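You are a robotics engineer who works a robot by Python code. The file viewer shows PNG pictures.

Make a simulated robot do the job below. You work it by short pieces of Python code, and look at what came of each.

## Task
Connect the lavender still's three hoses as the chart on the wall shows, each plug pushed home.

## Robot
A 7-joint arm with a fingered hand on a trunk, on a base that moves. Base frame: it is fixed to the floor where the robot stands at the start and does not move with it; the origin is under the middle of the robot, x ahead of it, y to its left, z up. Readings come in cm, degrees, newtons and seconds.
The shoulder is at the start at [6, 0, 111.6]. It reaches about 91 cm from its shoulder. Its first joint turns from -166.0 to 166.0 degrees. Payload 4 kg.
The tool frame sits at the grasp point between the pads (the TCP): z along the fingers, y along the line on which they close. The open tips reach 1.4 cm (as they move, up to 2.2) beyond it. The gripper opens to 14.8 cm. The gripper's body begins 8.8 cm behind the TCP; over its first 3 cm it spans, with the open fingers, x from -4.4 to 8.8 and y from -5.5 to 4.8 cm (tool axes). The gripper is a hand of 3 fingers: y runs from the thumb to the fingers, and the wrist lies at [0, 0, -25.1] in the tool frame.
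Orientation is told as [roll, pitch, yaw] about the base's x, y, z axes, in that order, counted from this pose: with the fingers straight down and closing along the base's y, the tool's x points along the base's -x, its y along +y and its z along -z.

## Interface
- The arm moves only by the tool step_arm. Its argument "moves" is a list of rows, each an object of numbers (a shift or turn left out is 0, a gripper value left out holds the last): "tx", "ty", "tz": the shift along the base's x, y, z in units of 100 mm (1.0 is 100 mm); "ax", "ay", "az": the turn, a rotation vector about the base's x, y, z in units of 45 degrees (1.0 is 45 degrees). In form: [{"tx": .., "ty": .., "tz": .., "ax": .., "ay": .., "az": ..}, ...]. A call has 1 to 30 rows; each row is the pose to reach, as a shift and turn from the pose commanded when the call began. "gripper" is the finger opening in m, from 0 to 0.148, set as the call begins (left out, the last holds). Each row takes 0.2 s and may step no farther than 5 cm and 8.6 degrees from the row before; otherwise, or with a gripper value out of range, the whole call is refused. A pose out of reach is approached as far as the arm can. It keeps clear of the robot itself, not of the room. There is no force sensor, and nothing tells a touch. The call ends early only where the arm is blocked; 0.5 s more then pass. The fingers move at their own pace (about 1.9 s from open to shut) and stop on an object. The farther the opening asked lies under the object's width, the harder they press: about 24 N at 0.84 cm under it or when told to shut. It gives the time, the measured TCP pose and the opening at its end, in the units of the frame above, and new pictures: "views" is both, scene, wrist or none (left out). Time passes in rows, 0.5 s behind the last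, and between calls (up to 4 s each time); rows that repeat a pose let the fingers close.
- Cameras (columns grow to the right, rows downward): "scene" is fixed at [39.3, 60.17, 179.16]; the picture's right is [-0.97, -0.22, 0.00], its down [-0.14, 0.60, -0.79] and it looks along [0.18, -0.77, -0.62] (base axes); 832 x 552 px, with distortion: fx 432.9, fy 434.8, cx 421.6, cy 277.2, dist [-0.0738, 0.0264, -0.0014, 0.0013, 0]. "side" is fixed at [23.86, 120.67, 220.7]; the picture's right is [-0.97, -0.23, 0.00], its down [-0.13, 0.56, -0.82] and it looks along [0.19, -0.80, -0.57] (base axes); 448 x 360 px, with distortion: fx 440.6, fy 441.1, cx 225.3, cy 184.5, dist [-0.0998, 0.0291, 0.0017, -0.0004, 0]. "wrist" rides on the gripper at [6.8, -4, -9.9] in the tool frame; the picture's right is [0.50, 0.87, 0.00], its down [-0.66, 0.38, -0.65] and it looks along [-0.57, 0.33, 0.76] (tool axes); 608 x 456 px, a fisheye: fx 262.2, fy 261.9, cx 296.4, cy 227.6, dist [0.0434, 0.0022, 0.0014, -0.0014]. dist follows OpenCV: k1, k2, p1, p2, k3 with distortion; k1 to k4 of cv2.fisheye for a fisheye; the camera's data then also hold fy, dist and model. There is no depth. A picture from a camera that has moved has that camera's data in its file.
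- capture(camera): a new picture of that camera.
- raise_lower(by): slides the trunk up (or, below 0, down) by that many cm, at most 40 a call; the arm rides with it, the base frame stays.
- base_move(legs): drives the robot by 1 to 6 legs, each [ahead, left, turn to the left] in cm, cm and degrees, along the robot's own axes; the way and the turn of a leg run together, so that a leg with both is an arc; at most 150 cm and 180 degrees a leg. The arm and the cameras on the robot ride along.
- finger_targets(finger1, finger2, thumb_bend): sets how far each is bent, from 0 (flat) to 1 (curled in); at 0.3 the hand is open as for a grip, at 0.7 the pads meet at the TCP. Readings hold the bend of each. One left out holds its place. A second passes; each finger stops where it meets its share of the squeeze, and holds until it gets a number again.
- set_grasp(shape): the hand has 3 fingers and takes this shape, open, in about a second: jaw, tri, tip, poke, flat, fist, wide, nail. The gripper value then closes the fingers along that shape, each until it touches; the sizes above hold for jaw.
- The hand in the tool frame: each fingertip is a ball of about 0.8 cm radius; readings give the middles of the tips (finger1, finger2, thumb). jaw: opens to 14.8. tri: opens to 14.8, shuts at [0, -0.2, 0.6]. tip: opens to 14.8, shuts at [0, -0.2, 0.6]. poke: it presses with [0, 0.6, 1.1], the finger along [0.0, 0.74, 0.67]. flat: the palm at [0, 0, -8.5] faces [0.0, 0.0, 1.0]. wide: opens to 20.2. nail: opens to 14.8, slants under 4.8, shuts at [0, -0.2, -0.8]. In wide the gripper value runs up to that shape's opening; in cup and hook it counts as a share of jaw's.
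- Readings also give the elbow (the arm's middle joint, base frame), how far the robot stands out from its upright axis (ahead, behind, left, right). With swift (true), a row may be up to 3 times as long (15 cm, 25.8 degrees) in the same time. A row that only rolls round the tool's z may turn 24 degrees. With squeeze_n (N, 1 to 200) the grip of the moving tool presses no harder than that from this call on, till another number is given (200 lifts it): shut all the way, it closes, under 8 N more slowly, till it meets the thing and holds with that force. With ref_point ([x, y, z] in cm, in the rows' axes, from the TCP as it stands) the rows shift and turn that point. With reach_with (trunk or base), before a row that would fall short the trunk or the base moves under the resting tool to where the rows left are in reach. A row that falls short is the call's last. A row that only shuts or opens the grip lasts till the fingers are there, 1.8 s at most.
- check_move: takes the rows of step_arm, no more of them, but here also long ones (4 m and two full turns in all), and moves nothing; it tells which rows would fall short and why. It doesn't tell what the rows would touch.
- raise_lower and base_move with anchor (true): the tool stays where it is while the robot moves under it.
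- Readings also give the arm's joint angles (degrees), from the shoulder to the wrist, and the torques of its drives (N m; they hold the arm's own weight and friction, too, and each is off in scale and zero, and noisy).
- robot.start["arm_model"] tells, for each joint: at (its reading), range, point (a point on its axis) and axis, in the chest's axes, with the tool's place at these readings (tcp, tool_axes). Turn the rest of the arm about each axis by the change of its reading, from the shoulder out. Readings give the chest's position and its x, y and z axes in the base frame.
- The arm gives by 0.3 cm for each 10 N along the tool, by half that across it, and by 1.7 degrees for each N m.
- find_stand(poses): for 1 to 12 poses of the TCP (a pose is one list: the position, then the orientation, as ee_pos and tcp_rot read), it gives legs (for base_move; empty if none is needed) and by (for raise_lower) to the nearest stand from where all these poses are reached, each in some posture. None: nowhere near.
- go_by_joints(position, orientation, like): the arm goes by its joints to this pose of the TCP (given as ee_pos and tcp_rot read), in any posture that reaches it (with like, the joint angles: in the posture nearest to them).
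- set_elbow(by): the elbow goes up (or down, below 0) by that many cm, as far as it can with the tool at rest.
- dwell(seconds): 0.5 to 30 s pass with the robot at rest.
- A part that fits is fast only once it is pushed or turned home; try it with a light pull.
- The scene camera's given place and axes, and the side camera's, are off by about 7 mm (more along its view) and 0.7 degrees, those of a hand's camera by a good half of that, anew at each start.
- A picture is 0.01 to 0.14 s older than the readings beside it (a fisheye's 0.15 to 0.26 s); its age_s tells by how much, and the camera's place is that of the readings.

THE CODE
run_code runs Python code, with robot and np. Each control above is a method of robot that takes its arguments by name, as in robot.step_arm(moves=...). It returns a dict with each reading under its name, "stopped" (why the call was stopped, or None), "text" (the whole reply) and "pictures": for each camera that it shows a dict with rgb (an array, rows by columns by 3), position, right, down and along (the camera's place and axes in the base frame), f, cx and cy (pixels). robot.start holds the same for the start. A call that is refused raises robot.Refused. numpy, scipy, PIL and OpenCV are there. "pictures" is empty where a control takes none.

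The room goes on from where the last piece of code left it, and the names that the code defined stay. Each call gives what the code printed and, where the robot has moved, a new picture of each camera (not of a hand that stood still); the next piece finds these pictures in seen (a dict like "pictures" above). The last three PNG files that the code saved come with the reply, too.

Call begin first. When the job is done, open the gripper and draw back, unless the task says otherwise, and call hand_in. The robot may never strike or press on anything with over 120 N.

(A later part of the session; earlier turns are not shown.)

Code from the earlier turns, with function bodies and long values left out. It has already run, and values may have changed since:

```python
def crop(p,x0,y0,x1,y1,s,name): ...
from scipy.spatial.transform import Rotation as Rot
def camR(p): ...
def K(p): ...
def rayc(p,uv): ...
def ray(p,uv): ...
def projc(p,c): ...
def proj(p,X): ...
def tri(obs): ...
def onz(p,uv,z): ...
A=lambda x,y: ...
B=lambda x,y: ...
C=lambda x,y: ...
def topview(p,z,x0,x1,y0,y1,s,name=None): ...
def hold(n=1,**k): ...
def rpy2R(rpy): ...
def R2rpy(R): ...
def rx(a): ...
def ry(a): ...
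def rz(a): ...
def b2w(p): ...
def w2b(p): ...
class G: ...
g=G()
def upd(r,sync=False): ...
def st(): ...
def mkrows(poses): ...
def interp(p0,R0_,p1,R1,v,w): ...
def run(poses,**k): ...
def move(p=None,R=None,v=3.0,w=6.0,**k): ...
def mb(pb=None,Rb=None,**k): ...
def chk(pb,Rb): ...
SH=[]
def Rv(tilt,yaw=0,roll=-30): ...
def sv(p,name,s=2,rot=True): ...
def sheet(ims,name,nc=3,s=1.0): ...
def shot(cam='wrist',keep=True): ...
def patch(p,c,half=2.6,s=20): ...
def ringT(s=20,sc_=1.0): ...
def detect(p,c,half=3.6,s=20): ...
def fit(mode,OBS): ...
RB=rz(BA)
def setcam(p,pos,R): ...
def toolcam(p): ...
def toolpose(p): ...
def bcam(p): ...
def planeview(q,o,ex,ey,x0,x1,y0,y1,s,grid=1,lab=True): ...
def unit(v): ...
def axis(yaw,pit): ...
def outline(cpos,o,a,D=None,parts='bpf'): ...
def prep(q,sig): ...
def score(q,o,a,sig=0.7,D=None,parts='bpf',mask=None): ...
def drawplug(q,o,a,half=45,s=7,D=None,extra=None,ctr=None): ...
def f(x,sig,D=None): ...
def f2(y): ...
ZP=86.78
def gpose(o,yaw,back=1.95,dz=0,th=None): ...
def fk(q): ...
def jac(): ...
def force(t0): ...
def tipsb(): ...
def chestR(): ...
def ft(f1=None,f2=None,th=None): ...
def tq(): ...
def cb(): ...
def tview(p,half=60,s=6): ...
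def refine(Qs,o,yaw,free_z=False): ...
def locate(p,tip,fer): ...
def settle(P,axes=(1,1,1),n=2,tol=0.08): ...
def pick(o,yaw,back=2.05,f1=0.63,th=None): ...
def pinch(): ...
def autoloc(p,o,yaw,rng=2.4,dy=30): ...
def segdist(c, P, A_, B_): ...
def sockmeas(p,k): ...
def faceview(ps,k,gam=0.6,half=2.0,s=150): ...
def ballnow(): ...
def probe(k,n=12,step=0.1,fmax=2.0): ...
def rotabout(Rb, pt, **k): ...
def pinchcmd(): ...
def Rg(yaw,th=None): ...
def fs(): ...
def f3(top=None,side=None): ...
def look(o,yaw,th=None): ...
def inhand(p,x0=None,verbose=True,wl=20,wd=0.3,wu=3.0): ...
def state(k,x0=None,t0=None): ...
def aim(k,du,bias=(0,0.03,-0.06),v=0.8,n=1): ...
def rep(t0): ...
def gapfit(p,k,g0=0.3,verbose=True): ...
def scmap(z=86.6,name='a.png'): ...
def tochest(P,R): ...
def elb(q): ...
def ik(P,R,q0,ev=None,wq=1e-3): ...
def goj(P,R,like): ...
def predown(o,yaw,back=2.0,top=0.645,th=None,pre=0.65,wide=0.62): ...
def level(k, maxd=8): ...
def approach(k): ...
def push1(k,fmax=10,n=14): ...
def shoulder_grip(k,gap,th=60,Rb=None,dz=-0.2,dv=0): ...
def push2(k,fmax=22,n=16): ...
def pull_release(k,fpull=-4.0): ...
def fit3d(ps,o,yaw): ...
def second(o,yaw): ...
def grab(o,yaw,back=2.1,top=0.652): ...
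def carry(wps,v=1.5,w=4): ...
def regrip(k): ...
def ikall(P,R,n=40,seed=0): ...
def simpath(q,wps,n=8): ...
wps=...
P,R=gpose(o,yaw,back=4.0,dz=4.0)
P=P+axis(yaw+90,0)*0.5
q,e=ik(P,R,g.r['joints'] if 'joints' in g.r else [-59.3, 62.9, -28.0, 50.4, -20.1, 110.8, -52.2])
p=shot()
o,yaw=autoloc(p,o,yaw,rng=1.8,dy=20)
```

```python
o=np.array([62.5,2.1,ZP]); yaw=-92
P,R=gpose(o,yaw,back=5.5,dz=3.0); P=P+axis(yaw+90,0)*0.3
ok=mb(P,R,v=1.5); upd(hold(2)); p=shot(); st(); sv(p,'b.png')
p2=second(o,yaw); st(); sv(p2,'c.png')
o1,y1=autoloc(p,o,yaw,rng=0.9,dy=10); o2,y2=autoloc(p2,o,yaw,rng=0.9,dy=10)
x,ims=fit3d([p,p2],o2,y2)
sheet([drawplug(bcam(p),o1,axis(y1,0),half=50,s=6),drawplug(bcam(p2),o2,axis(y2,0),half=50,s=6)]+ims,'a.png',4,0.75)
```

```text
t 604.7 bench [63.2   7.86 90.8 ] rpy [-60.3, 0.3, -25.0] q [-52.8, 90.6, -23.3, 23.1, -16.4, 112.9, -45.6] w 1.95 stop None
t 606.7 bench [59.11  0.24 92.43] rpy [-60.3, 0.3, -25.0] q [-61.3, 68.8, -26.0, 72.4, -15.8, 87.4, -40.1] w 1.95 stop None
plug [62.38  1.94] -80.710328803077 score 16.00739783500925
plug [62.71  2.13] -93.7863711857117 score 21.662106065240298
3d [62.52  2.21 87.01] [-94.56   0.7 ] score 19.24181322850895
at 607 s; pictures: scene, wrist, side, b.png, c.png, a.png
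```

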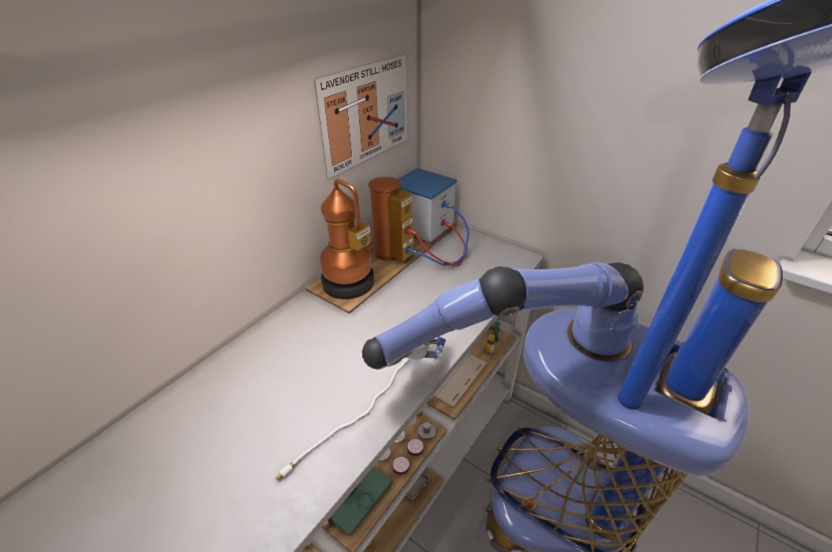

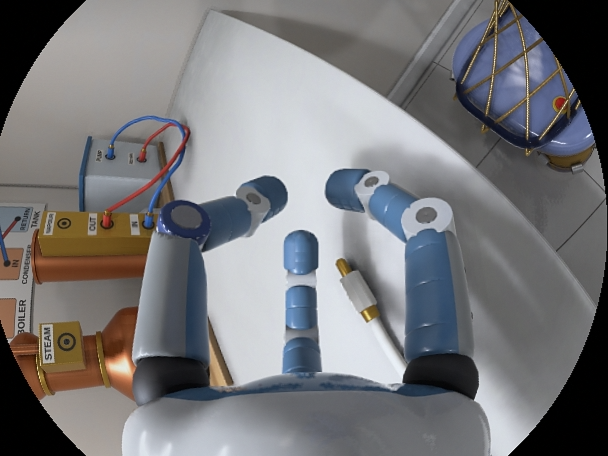

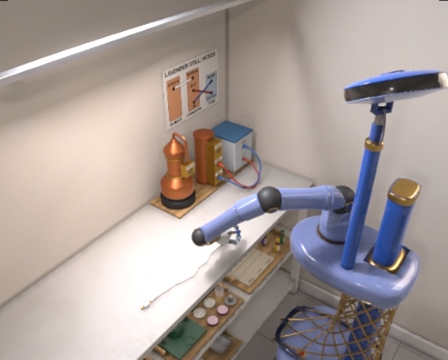

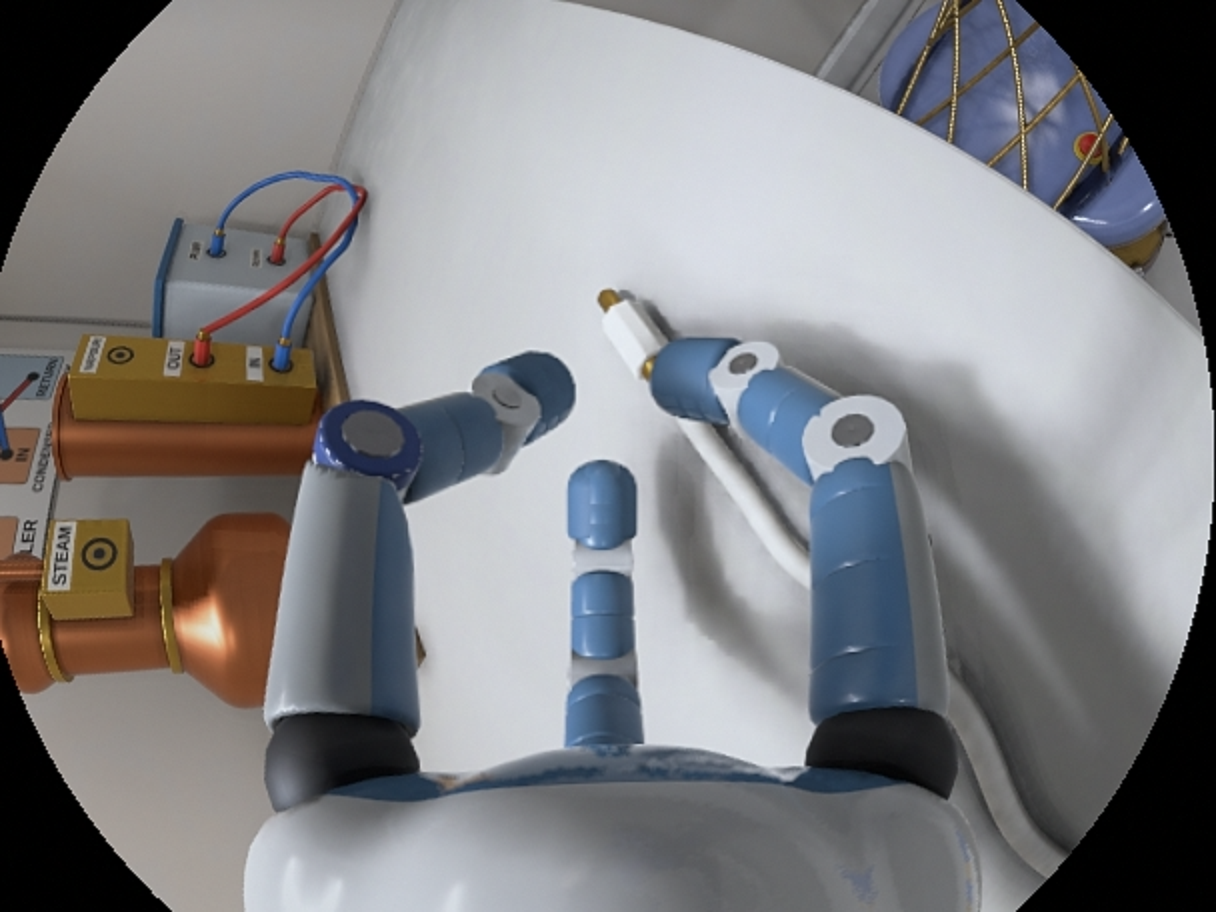

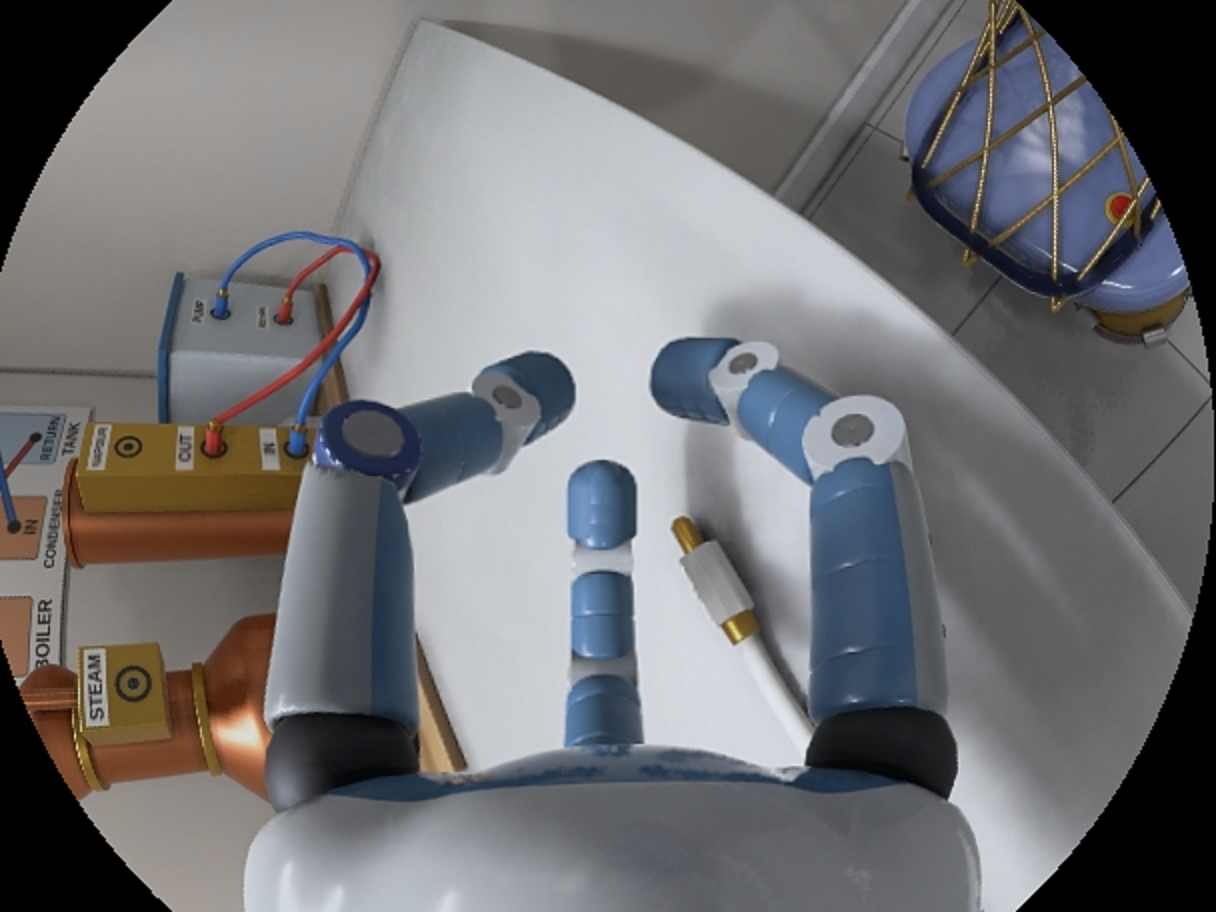

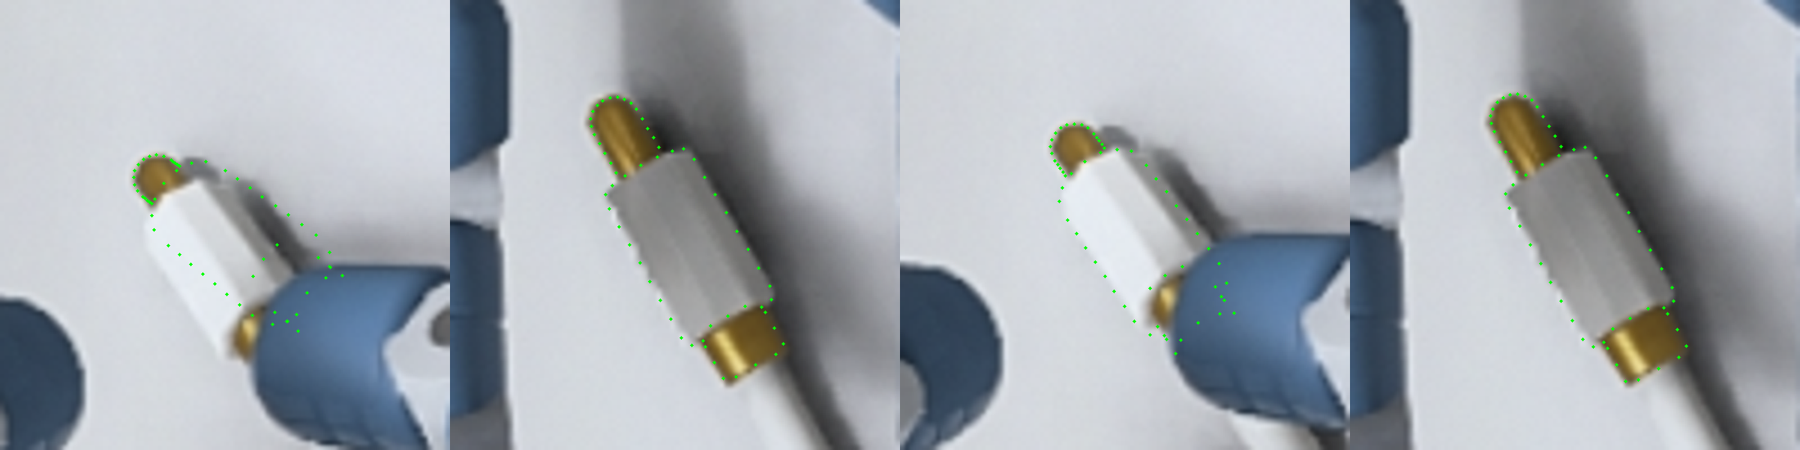

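```python
o=np.array([62.55,2.2,86.95]); yaw=-94.5
P,R=gpose(o,yaw,back=2.1,dz=3); mb(P,R,v=1.5); st()
def chk(wps):
    rows=[]
    for P,R in wps:
        d=(b2w(P)-g.cp)/10; a=np.degrees(Rot.from_matrix(RB@R@g.cR.T).as_rotvec())/45
        rows.append(dict(tx=float(d[0]),ty=float(d[1]),tz=float(d[2]),ax=float(a[0]),ay=float(a[1]),az=float(a[2])))
    return robot.check_move(moves=rows)['text']
W=[([63,0,94],-92),([66,-15,95],-75),([70,-28,96],-60),([71,-40,97],-50),([72,-30,102],-30),([76,-15,108],0),([82,-8,109],0),([88,-8,109],0)]
print(chk([(np.array(P,float),Rg(y)) for P,y in W]))
simpath(g.r['joint angles'],[(cb(),-94.5)]+W)
```

```text
t 607.9 bench [62.79  4.31 90.97] rpy [-60.2, -0.1, -27.3] q [-55.2, 80.9, -24.9, 45.3, -14.4, 101.5, -42.6] w 1.95 stop None
every row is in reach
fingertips at the last pose, as now bent (base frame): [[77.2, -43.5, 107.7], [78.7, -39.8, 107.6], [79.3, -42.2, 110.1]]
[63, 0, 94] -92 [-57.  70. -27.  65. -17.  91. -44.] 0.00 [ 40.   8. 124.]
[66, -15, 95] -75 [-58.  57. -35. 102. -35.  54. -45.] 0.00 [ 38.   6. 132.]
[70, -28, 96] -60 [-58.  61. -54. 118. -58.  17. -37.] 0.00 [ 40.   6. 130.]
[71, -40, 97] -50 [-53.  93. -80. 125. -43. -31. -46.] 0.00 [ 44.   6. 114.]
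[72, -30, 102] -30 [-64.  93. -89. 134. -40. -49. -59.] 0.00 [ 39.  10. 114.]
[76, -15, 108] 0 [-70.  88. -98. 131. -42. -68. -71.] 0.00 [ 36.  12. 118.]
[82, -8, 109] 0 [-72.  87. -97. 116. -48. -56. -58.] 0.00 [ 35.  12. 118.]
[88, -8, 109] 0 [-63.  87. -96. 102. -50. -52. -54.] 0.00 [ 39.  10. 118.]
at 608 s; pictures: scene, wrist, side
```

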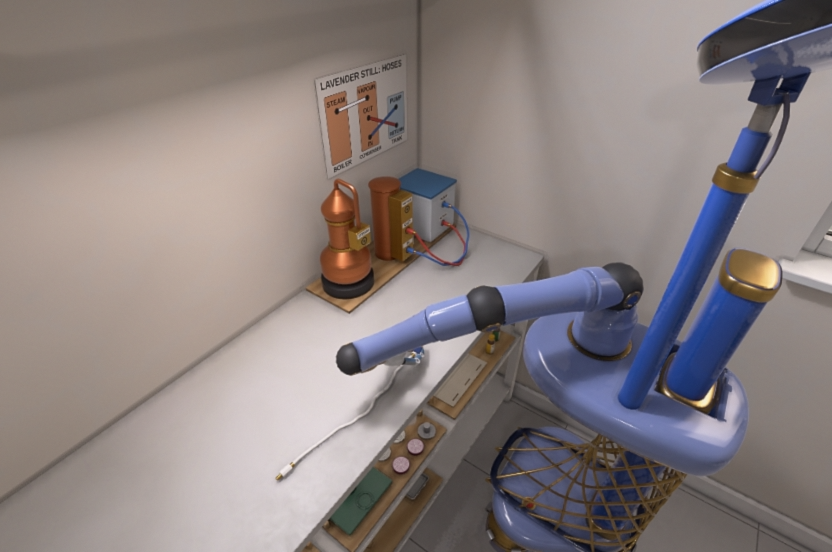

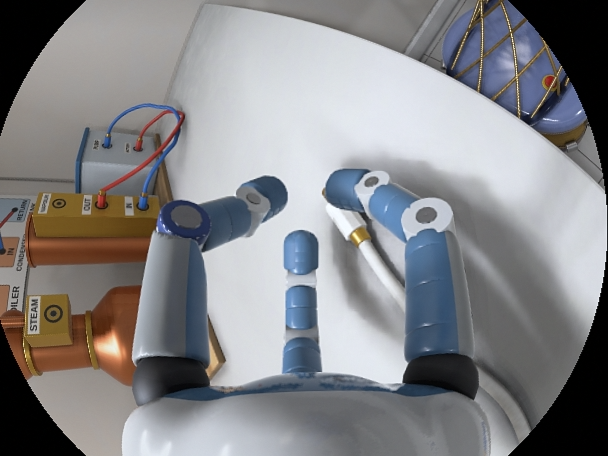

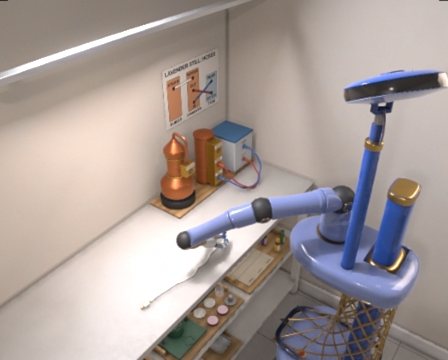

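```python
ims=grab(o,yaw); sheet(ims,'a.png',3,1); st()
```

```text
[[88.59 88.51 88.43 88.35 88.27 88.19 88.11 88.03 87.95 87.87 87.79 87.71]
 [87.53 87.53 87.47 87.38 87.2  87.18 87.13 87.12 86.91 86.89 86.82 86.89]
 [ 0.27  0.39  0.18  0.86 -0.2   0.8  -0.37 -0.37 -0.25 -0.48 -0.94 -3.8 ]]
down 11 [62.61  4.45 87.85] [62.79  4.52 87.88] [-0.34  0.43  0.99]
bend [0.65, 0.65, 0.65] e1 [ 1.73 -0.77 -0.78] el [ 0.03  1.52 -1.52] z [0.61 0.62 0.62] tipz [89.08 86.9  86.89] sp 3.04
bend [0.65, 0.67, 0.65] e1 [ 1.73 -0.62 -0.67] el [ 0.03  1.19 -1.36] z [0.61 0.75 0.85] tipz [89.08 86.97 86.88] sp 2.55
[-0.08  0.1   0.41]
inhand [ 2.2   0.14 -0.17] yaw,pitch [2.21 0.3 ] score 20.7 axis at pinch [-0.    0.05 -0.18] ball [ 3.6   0.09 -1.13] top rel sh [-1.17 -0.02  2.32]
bend [0.64, 0.67, 0.65] e1 [ 1.73 -0.63 -0.8 ] el [ 0.03  0.96 -1.49] z [0.61 0.68 0.83] tipz [91.19 89.11 88.88] sp 2.46
inhand [ 2.27  0.28 -0.4 ] yaw,pitch [ 4.6  -3.19] score 22.1 axis at pinch [-0.02  0.09 -0.28] ball [ 3.59  0.09 -1.46] top rel sh [-1.17  0.02  2.59]
t 622.4 bench [62.73  4.61 89.99] rpy [-60.1, -0.1, -27.1] q [-54.8, 82.5, -24.3, 43.5, -14.5, 101.8, -42.1] w 1.46 stop None
at 622 s; pictures: scene, wrist, side, a.png
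```

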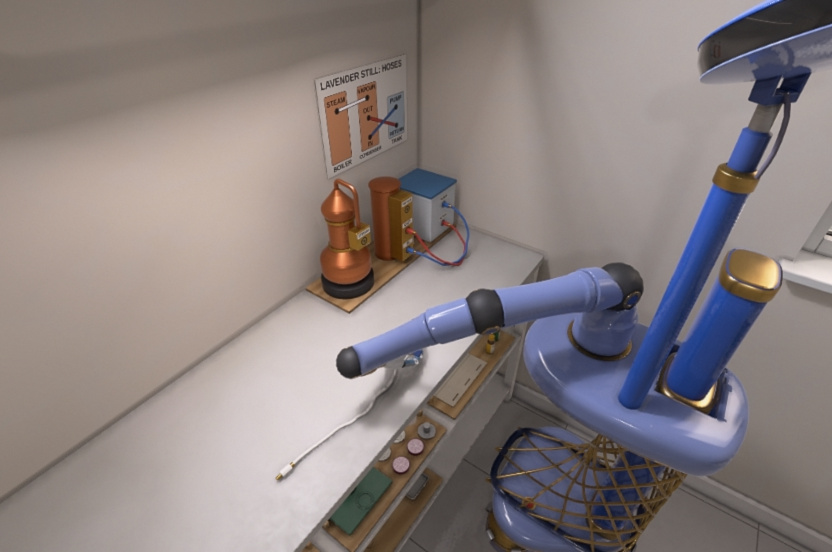

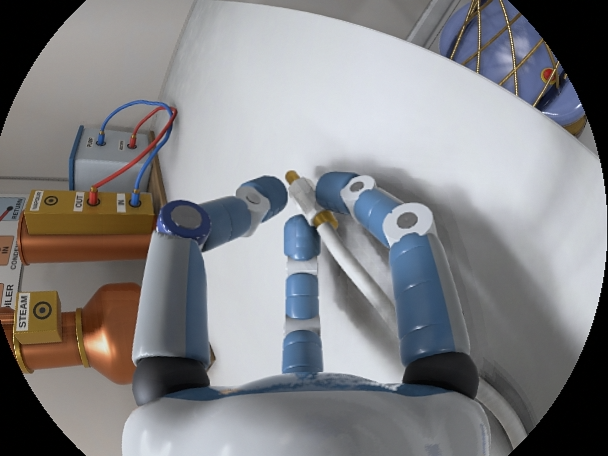

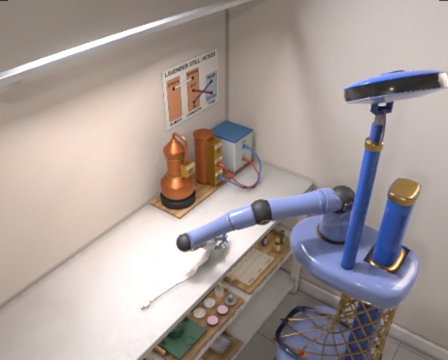

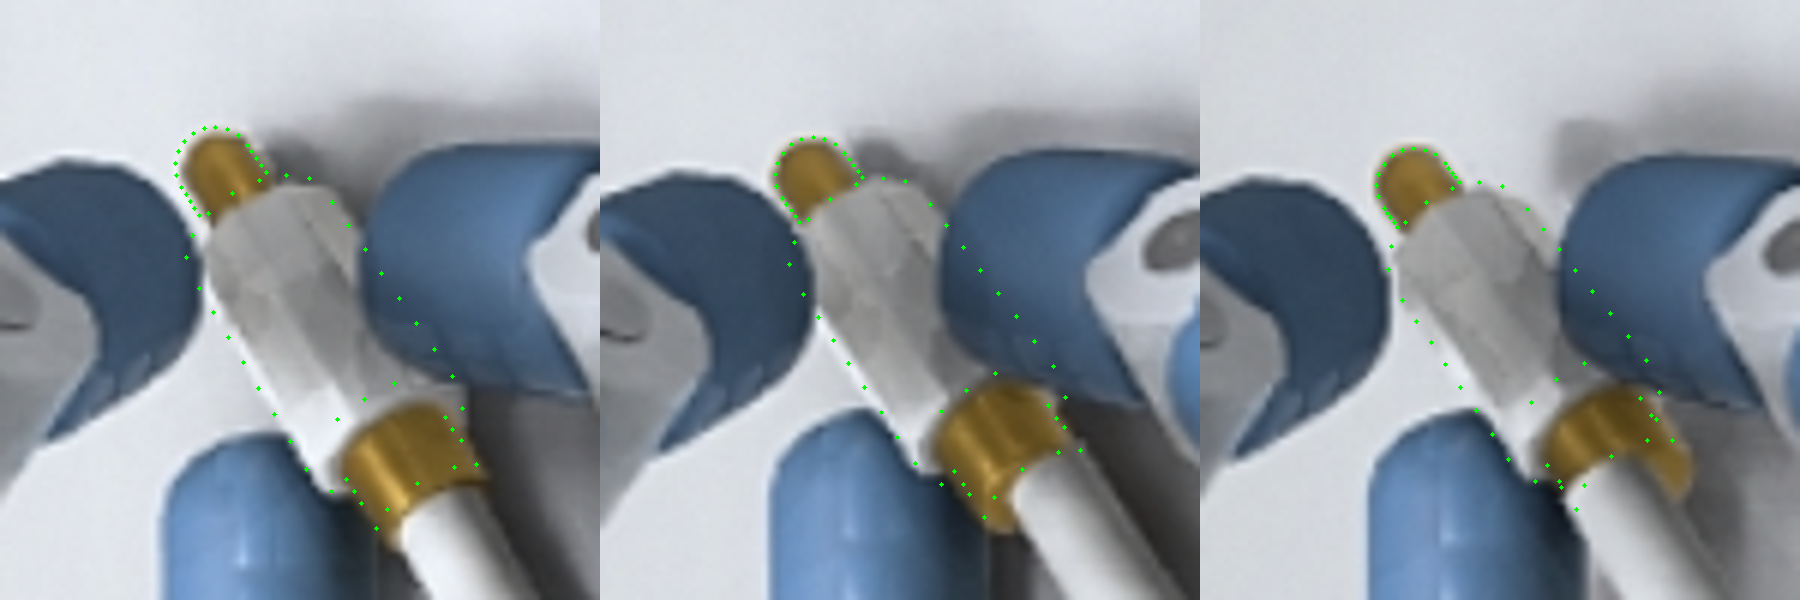

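```python
ims=carry([(np.array(P,float),Rg(y)) for P,y in [([63,0,92],-92),([66,-14,92],-80),([69,-27,93],-65)]],v=1.5); sheet(ims,'a.png',3,1)
```

```text
t 624.0 bench [63.26  0.07 91.91] rpy [-60.1, 0.0, -25.0] q [-56.1, 73.3, -25.5, 61.8, -17.5, 90.8, -43.1] w 1.49 stop None
  elbow [ 40.75   7.97 122.02]
bend [0.64, 0.67, 0.65] e1 [ 1.73 -0.63 -0.92] el [ 0.03  0.96 -1.5 ] z [0.61 0.68 0.88] tipz [93.11 91.02 90.67] sp 2.49
inhand [ 2.05  0.14 -0.15] yaw,pitch [2.88 0.59] score 22.7 axis at pinch [-0.    0.04 -0.17] ball [ 3.36 -0.08 -1.2 ] top rel sh [-0.94  0.16  2.4 ]
t 626.7 bench [ 66.11 -13.96  91.83] rpy [-60.2, 0.3, -12.8] q [-55.8, 63.4, -32.9, 93.5, -29.3, 58.8, -46.0] w 1.5 stop None
  elbow [ 40.06   6.34 128.1 ]
bend [0.64, 0.67, 0.65] e1 [ 1.73 -0.63 -0.82] el [ 0.03  0.96 -1.45] z [0.61 0.68 0.89] tipz [93.03 90.94 90.68] sp 2.43
inhand [ 2.03  0.11 -0.2 ] yaw,pitch [2.28 0.84] score 22.3 axis at pinch [ 0.    0.03 -0.23] ball [ 3.38 -0.1  -1.21] top rel sh [-0.95  0.17  2.42]
t 629.2 bench [ 69.27 -27.13  92.92] rpy [-60.0, 0.3, 2.3] q [-55.9, 63.9, -48.6, 113.9, -48.3, 23.8, -41.4] w 1.53 stop None
  elbow [ 40.7    5.61 128.63]
bend [0.64, 0.68, 0.65] e1 [ 1.73 -0.63 -0.82] el [ 0.03  0.96 -1.45] z [0.61 0.68 0.89] tipz [94.11 92.03 91.77] sp 2.43
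inhand [ 2.03  0.08 -0.2 ] yaw,pitch [1.57 1.59] score 20.0 axis at pinch [ 0.01  0.03 -0.25] ball [ 3.38 -0.13 -1.19] top rel sh [-0.96  0.19  2.41]
at 629 s; pictures: scene, wrist, side, a.png
```

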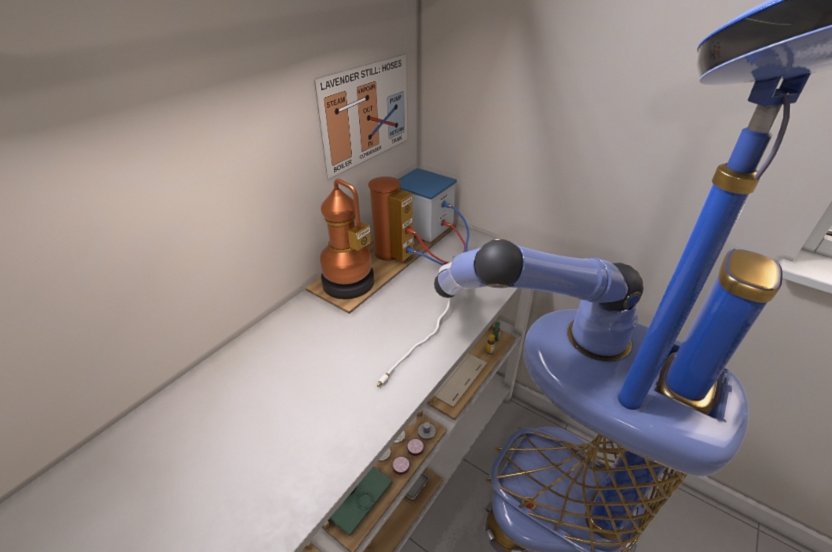

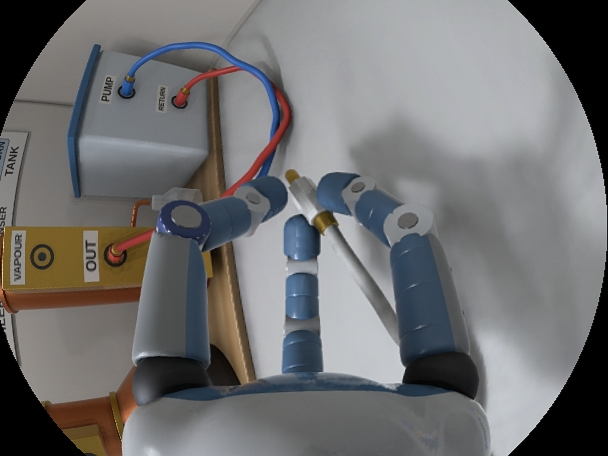

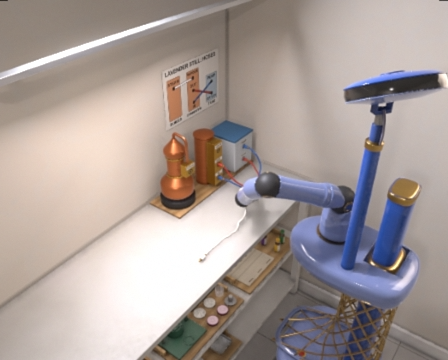

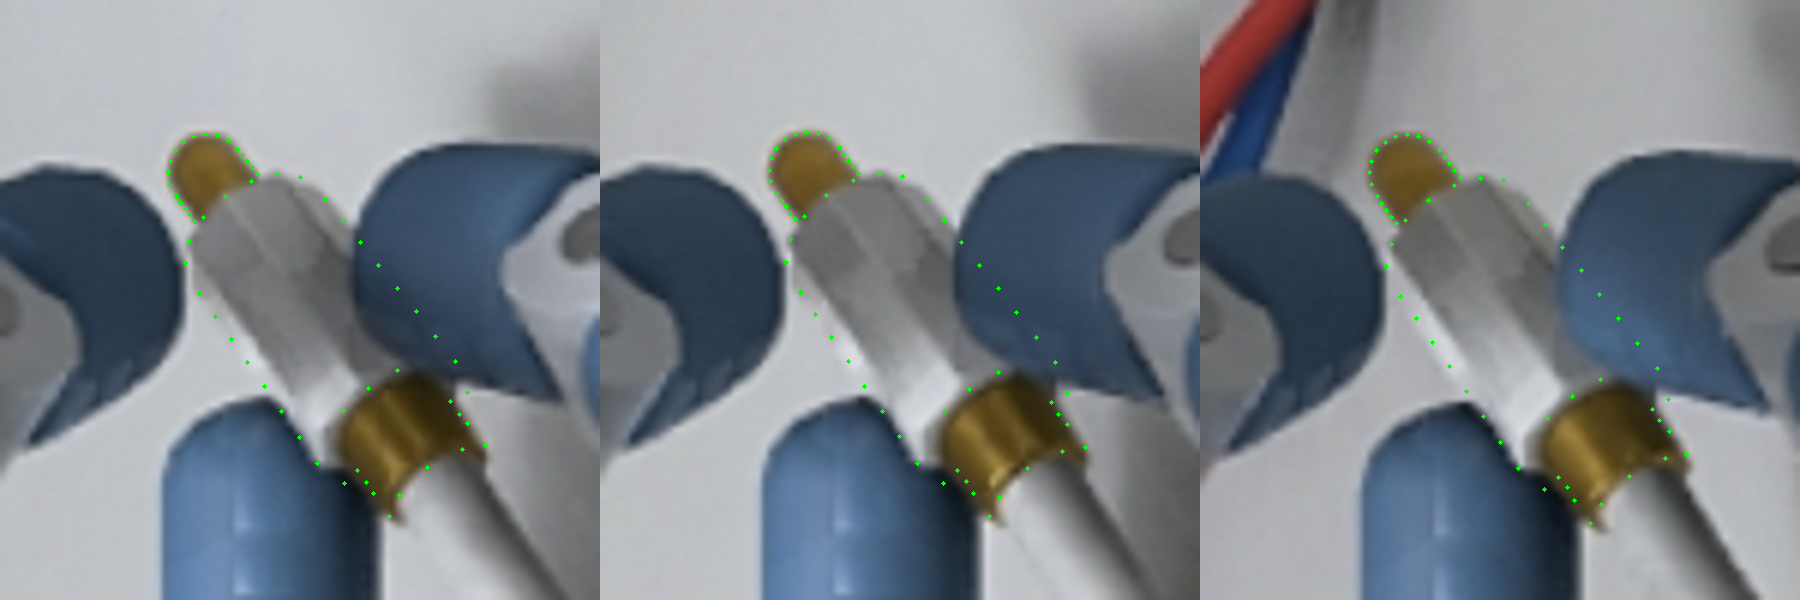

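```python
ims=carry([(np.array(P,float),Rg(y)) for P,y in [([69,-42,96],-62)]],v=1.2)
if g.ok: ims+=carry([(np.array(P,float),Rg(y)) for P,y in [([72,-32,101],-35)]],v=1.2)
sheet(ims,'b.png',3,1); scmap(name='a.png');
```

```text
t 633.1 bench [ 68.99 -42.    95.87] rpy [-60.2, 0.4, 5.1] q [-49.8, 81.5, -71.7, 120.6, -53.5, -12.1, -38.3] w 1.54 stop None
  elbow [ 45.07   4.44 119.59]
bend [0.64, 0.68, 0.65] e1 [ 1.73 -0.71 -1.07] el [ 0.03  1.05 -1.5 ] z [0.61 0.62 0.93] tipz [97.07 94.94 94.49] sp 2.59
inhand [ 2.19  0.07 -0.06] yaw,pitch [0.88 3.18] score 17.3 axis at pinch [ 0.01  0.04 -0.18] ball [ 3.44 -0.14 -1.16] top rel sh [-1.02  0.18  2.41]
t 635.9 bench [ 71.99 -31.83 100.69] rpy [-60.1, 0.3, 32.3] q [-62.9, 91.8, -86.1, 131.7, -40.4, -43.0, -55.9] w 1.55 stop None
  elbow [ 38.95   9.42 114.58]
bend [0.64, 0.68, 0.65] e1 [ 1.73 -0.62 -1.07] el [ 0.03  0.94 -1.5 ] z [0.61 0.64 0.93] tipz [101.89  99.83  99.31] sp 2.50
inhand [ 2.1   0.14 -0.04] yaw,pitch [2.42 2.96] score 15.4 axis at pinch [ 0.01  0.06 -0.15] ball [ 3.38 -0.09 -1.11] top rel sh [-0.96  0.17  2.36]
at 636 s; pictures: scene, wrist, side, b.png, a.png
```

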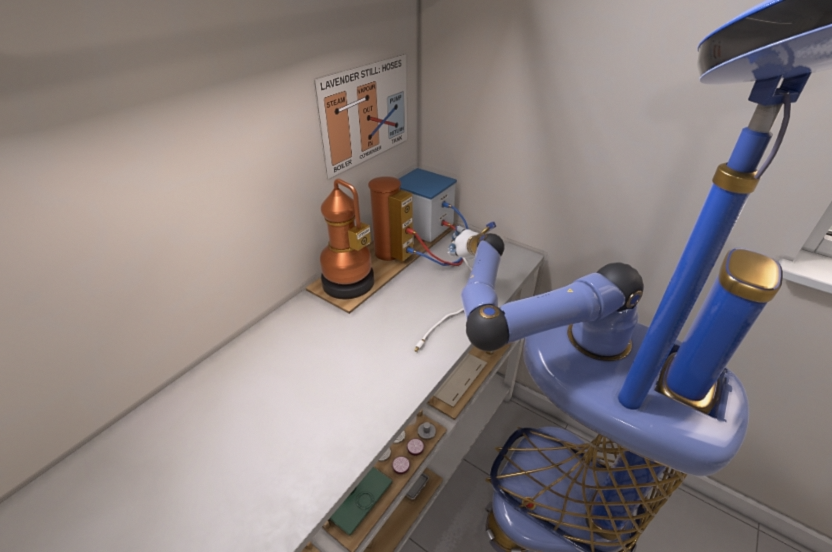

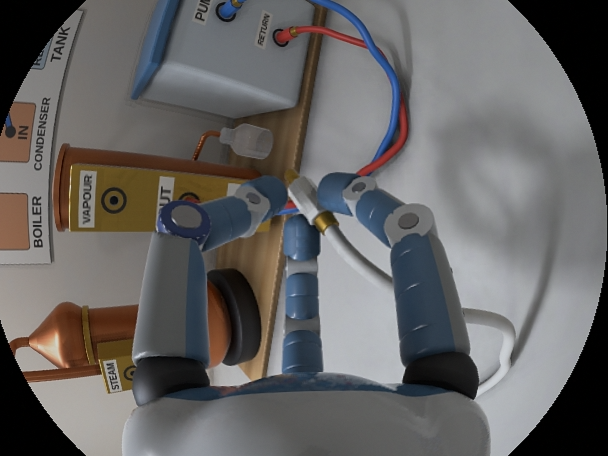

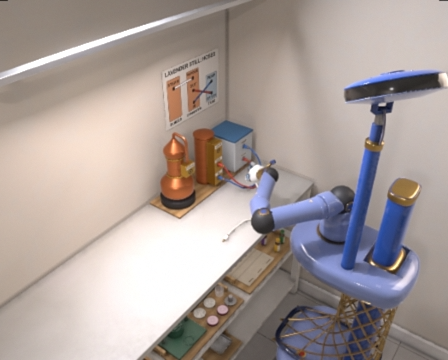

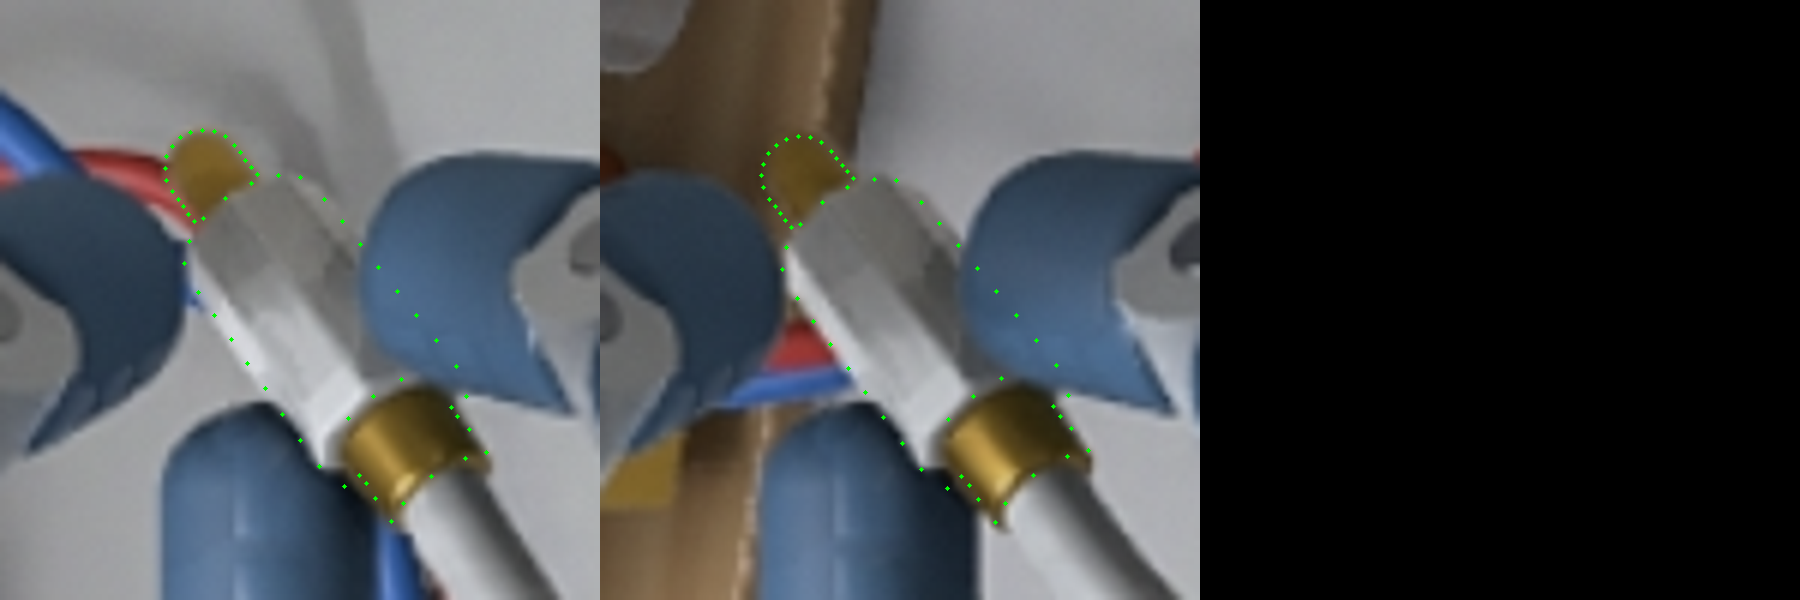

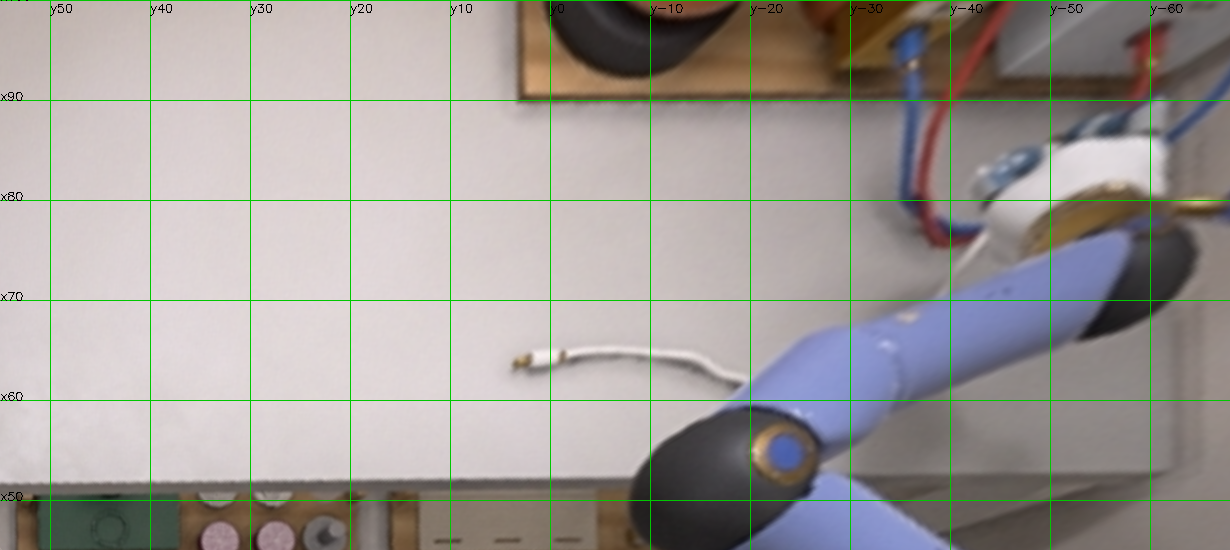

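```python
ims=carry([(np.array(P,float),Rg(y)) for P,y in [([77,-20,106],-10),([82,-7.8,108.8],0)]],v=1.2)
sheet(ims,'b.png',3,1); print(sockmeas(SH[-1],'steam')); scmap(name='a.png');
```

```text
t 640.2 bench [ 77.22 -20.04 105.93] rpy [-60.3, 0.3, 57.0] q [-66.7, 87.2, -94.8, 128.4, -42.1, -58.8, -67.1] w 1.55 stop None
  elbow [ 37.22  10.53 116.85]
bend [0.64, 0.68, 0.65] e1 [ 1.73 -0.62 -1.07] el [ 0.03  0.94 -1.5 ] z [0.61 0.64 0.93] tipz [107.13 105.07 104.55] sp 2.50
inhand [ 1.96 -0.02  0.14] yaw,pitch [1.61 2.64] score 21.9 axis at pinch [-0.   -0.07  0.05] ball [ 3.25 -0.27 -0.94] top rel sh [-0.83  0.33  2.18]
t 644.0 bench [ 82.15  -7.84 108.67] rpy [-60.2, 0.4, 67.0] q [-72.0, 85.2, -96.1, 115.2, -48.6, -53.3, -59.6] w 1.58 stop None
  elbow [ 34.59  12.21 118.79]
bend [0.64, 0.68, 0.65] e1 [ 1.73 -0.62 -1.07] el [ 0.03  0.94 -1.5 ] z [0.61 0.64 0.93] tipz [109.87 107.81 107.29] sp 2.50
inhand [2.06 0.05 0.05] yaw,pitch [1.55 4.17] score 16.5 axis at pinch [ 0.01 -0.01 -0.1 ] ball [ 3.35 -0.2  -1.  ] top rel sh [-0.93  0.26  2.27]
(np.float32(0.9687196), array([ 90.2 ,  -7.98, 107.52]))
at 644 s; pictures: scene, wrist, side, b.png, a.png
```

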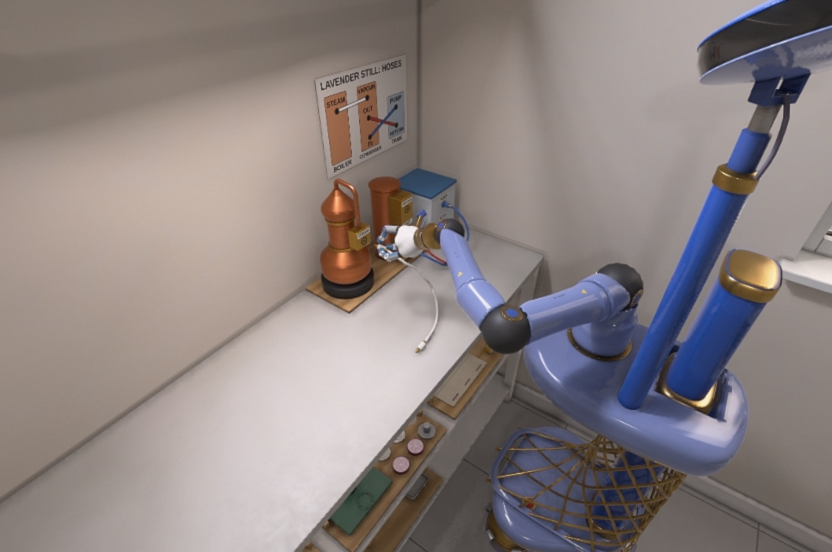

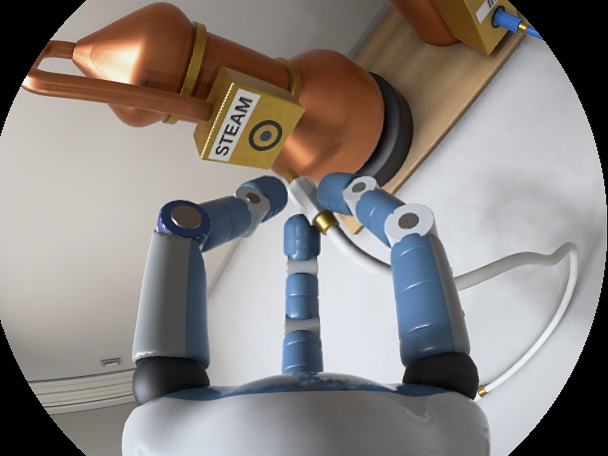

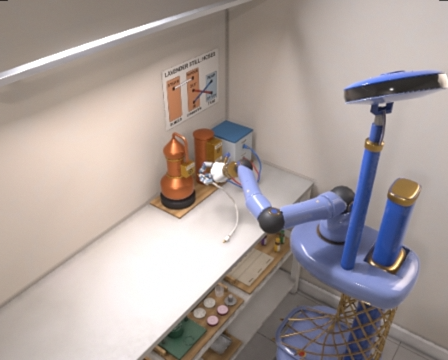

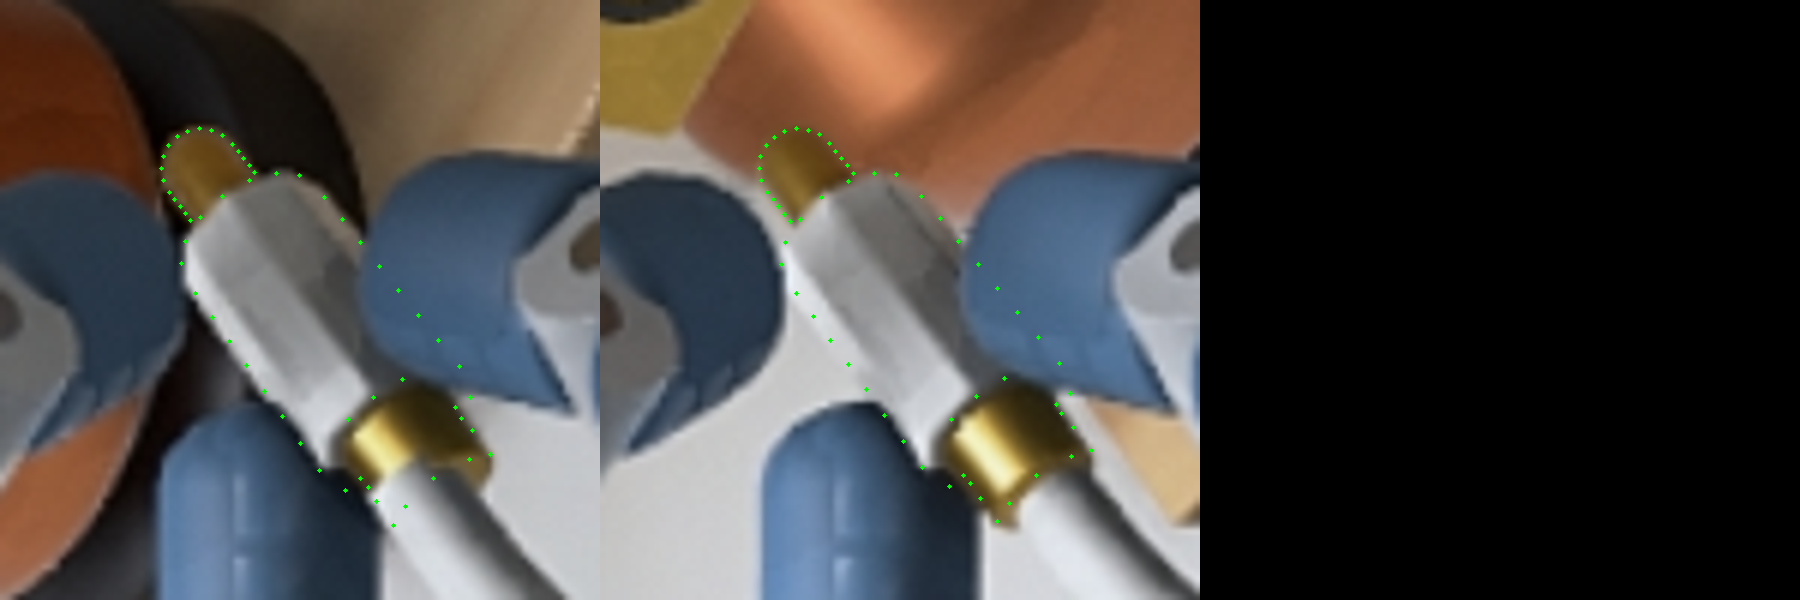

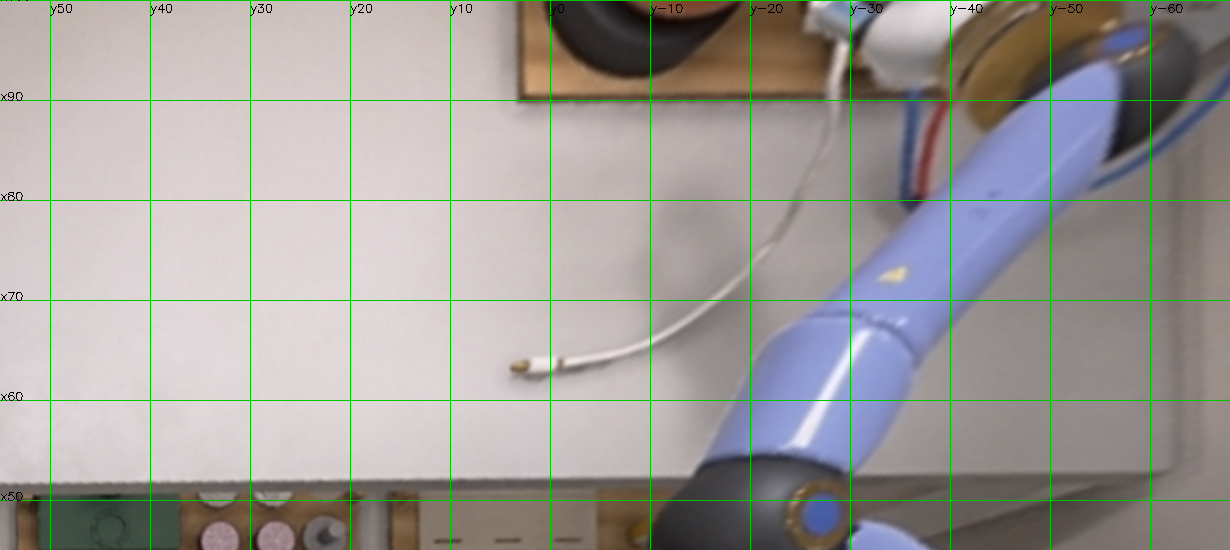

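```python
ims=approach('steam'); sheet(ims,'a.png',3,1); st(); fs(); print(sockmeas(SH[-1],'steam'))
```

```text
level by [ 0.    4.17 -1.55]
ball [-4.66  0.09  0.16] sh -5.69 yaw 0.0 pit 0.6 pinch [-7.81  0.04  0.31] sp 2.50 topu -6.51 fw 2.13 off [ 0.05 -0.19] fit 17 F 
(np.float32(0.9655306), array([ 90.2 ,  -7.99, 107.61]))
ball [-2.24  0.03 -0.06] sh -3.27 yaw -0.5 pit 1.2 pinch [-5.4   0.02  0.06] sp 2.50 topu -4.09 fw 2.13 off [ 0.04 -0.19] fit 18 F 
(np.float32(0.9711811), array([ 90.2 ,  -8.02, 107.59]))
ball [-0.95  0.18 -0.09] sh -1.98 yaw -0.3 pit 1.4 pinch [-4.12  0.14  0.03] sp 2.50 topu -2.81 fw 2.14 off [ 0.05 -0.2 ] fit 17 F 
t 647.9 bench [ 85.83  -7.55 108.67] rpy [-56.0, 0.0, 65.7] q [-66.2, 81.7, -94.7, 104.1, -58.7, -50.6, -51.6] w 1.58 stop None
bend [0.63, 0.68, 0.65] e1 [ 1.73 -0.62 -1.07] el [ 0.03  0.94 -1.5 ] z [0.61 0.64 0.93] tipz [109.76 107.8  107.26] sp 2.50
(np.float32(0.73676026), None)
at 648 s; pictures: scene, wrist, side, a.png
```

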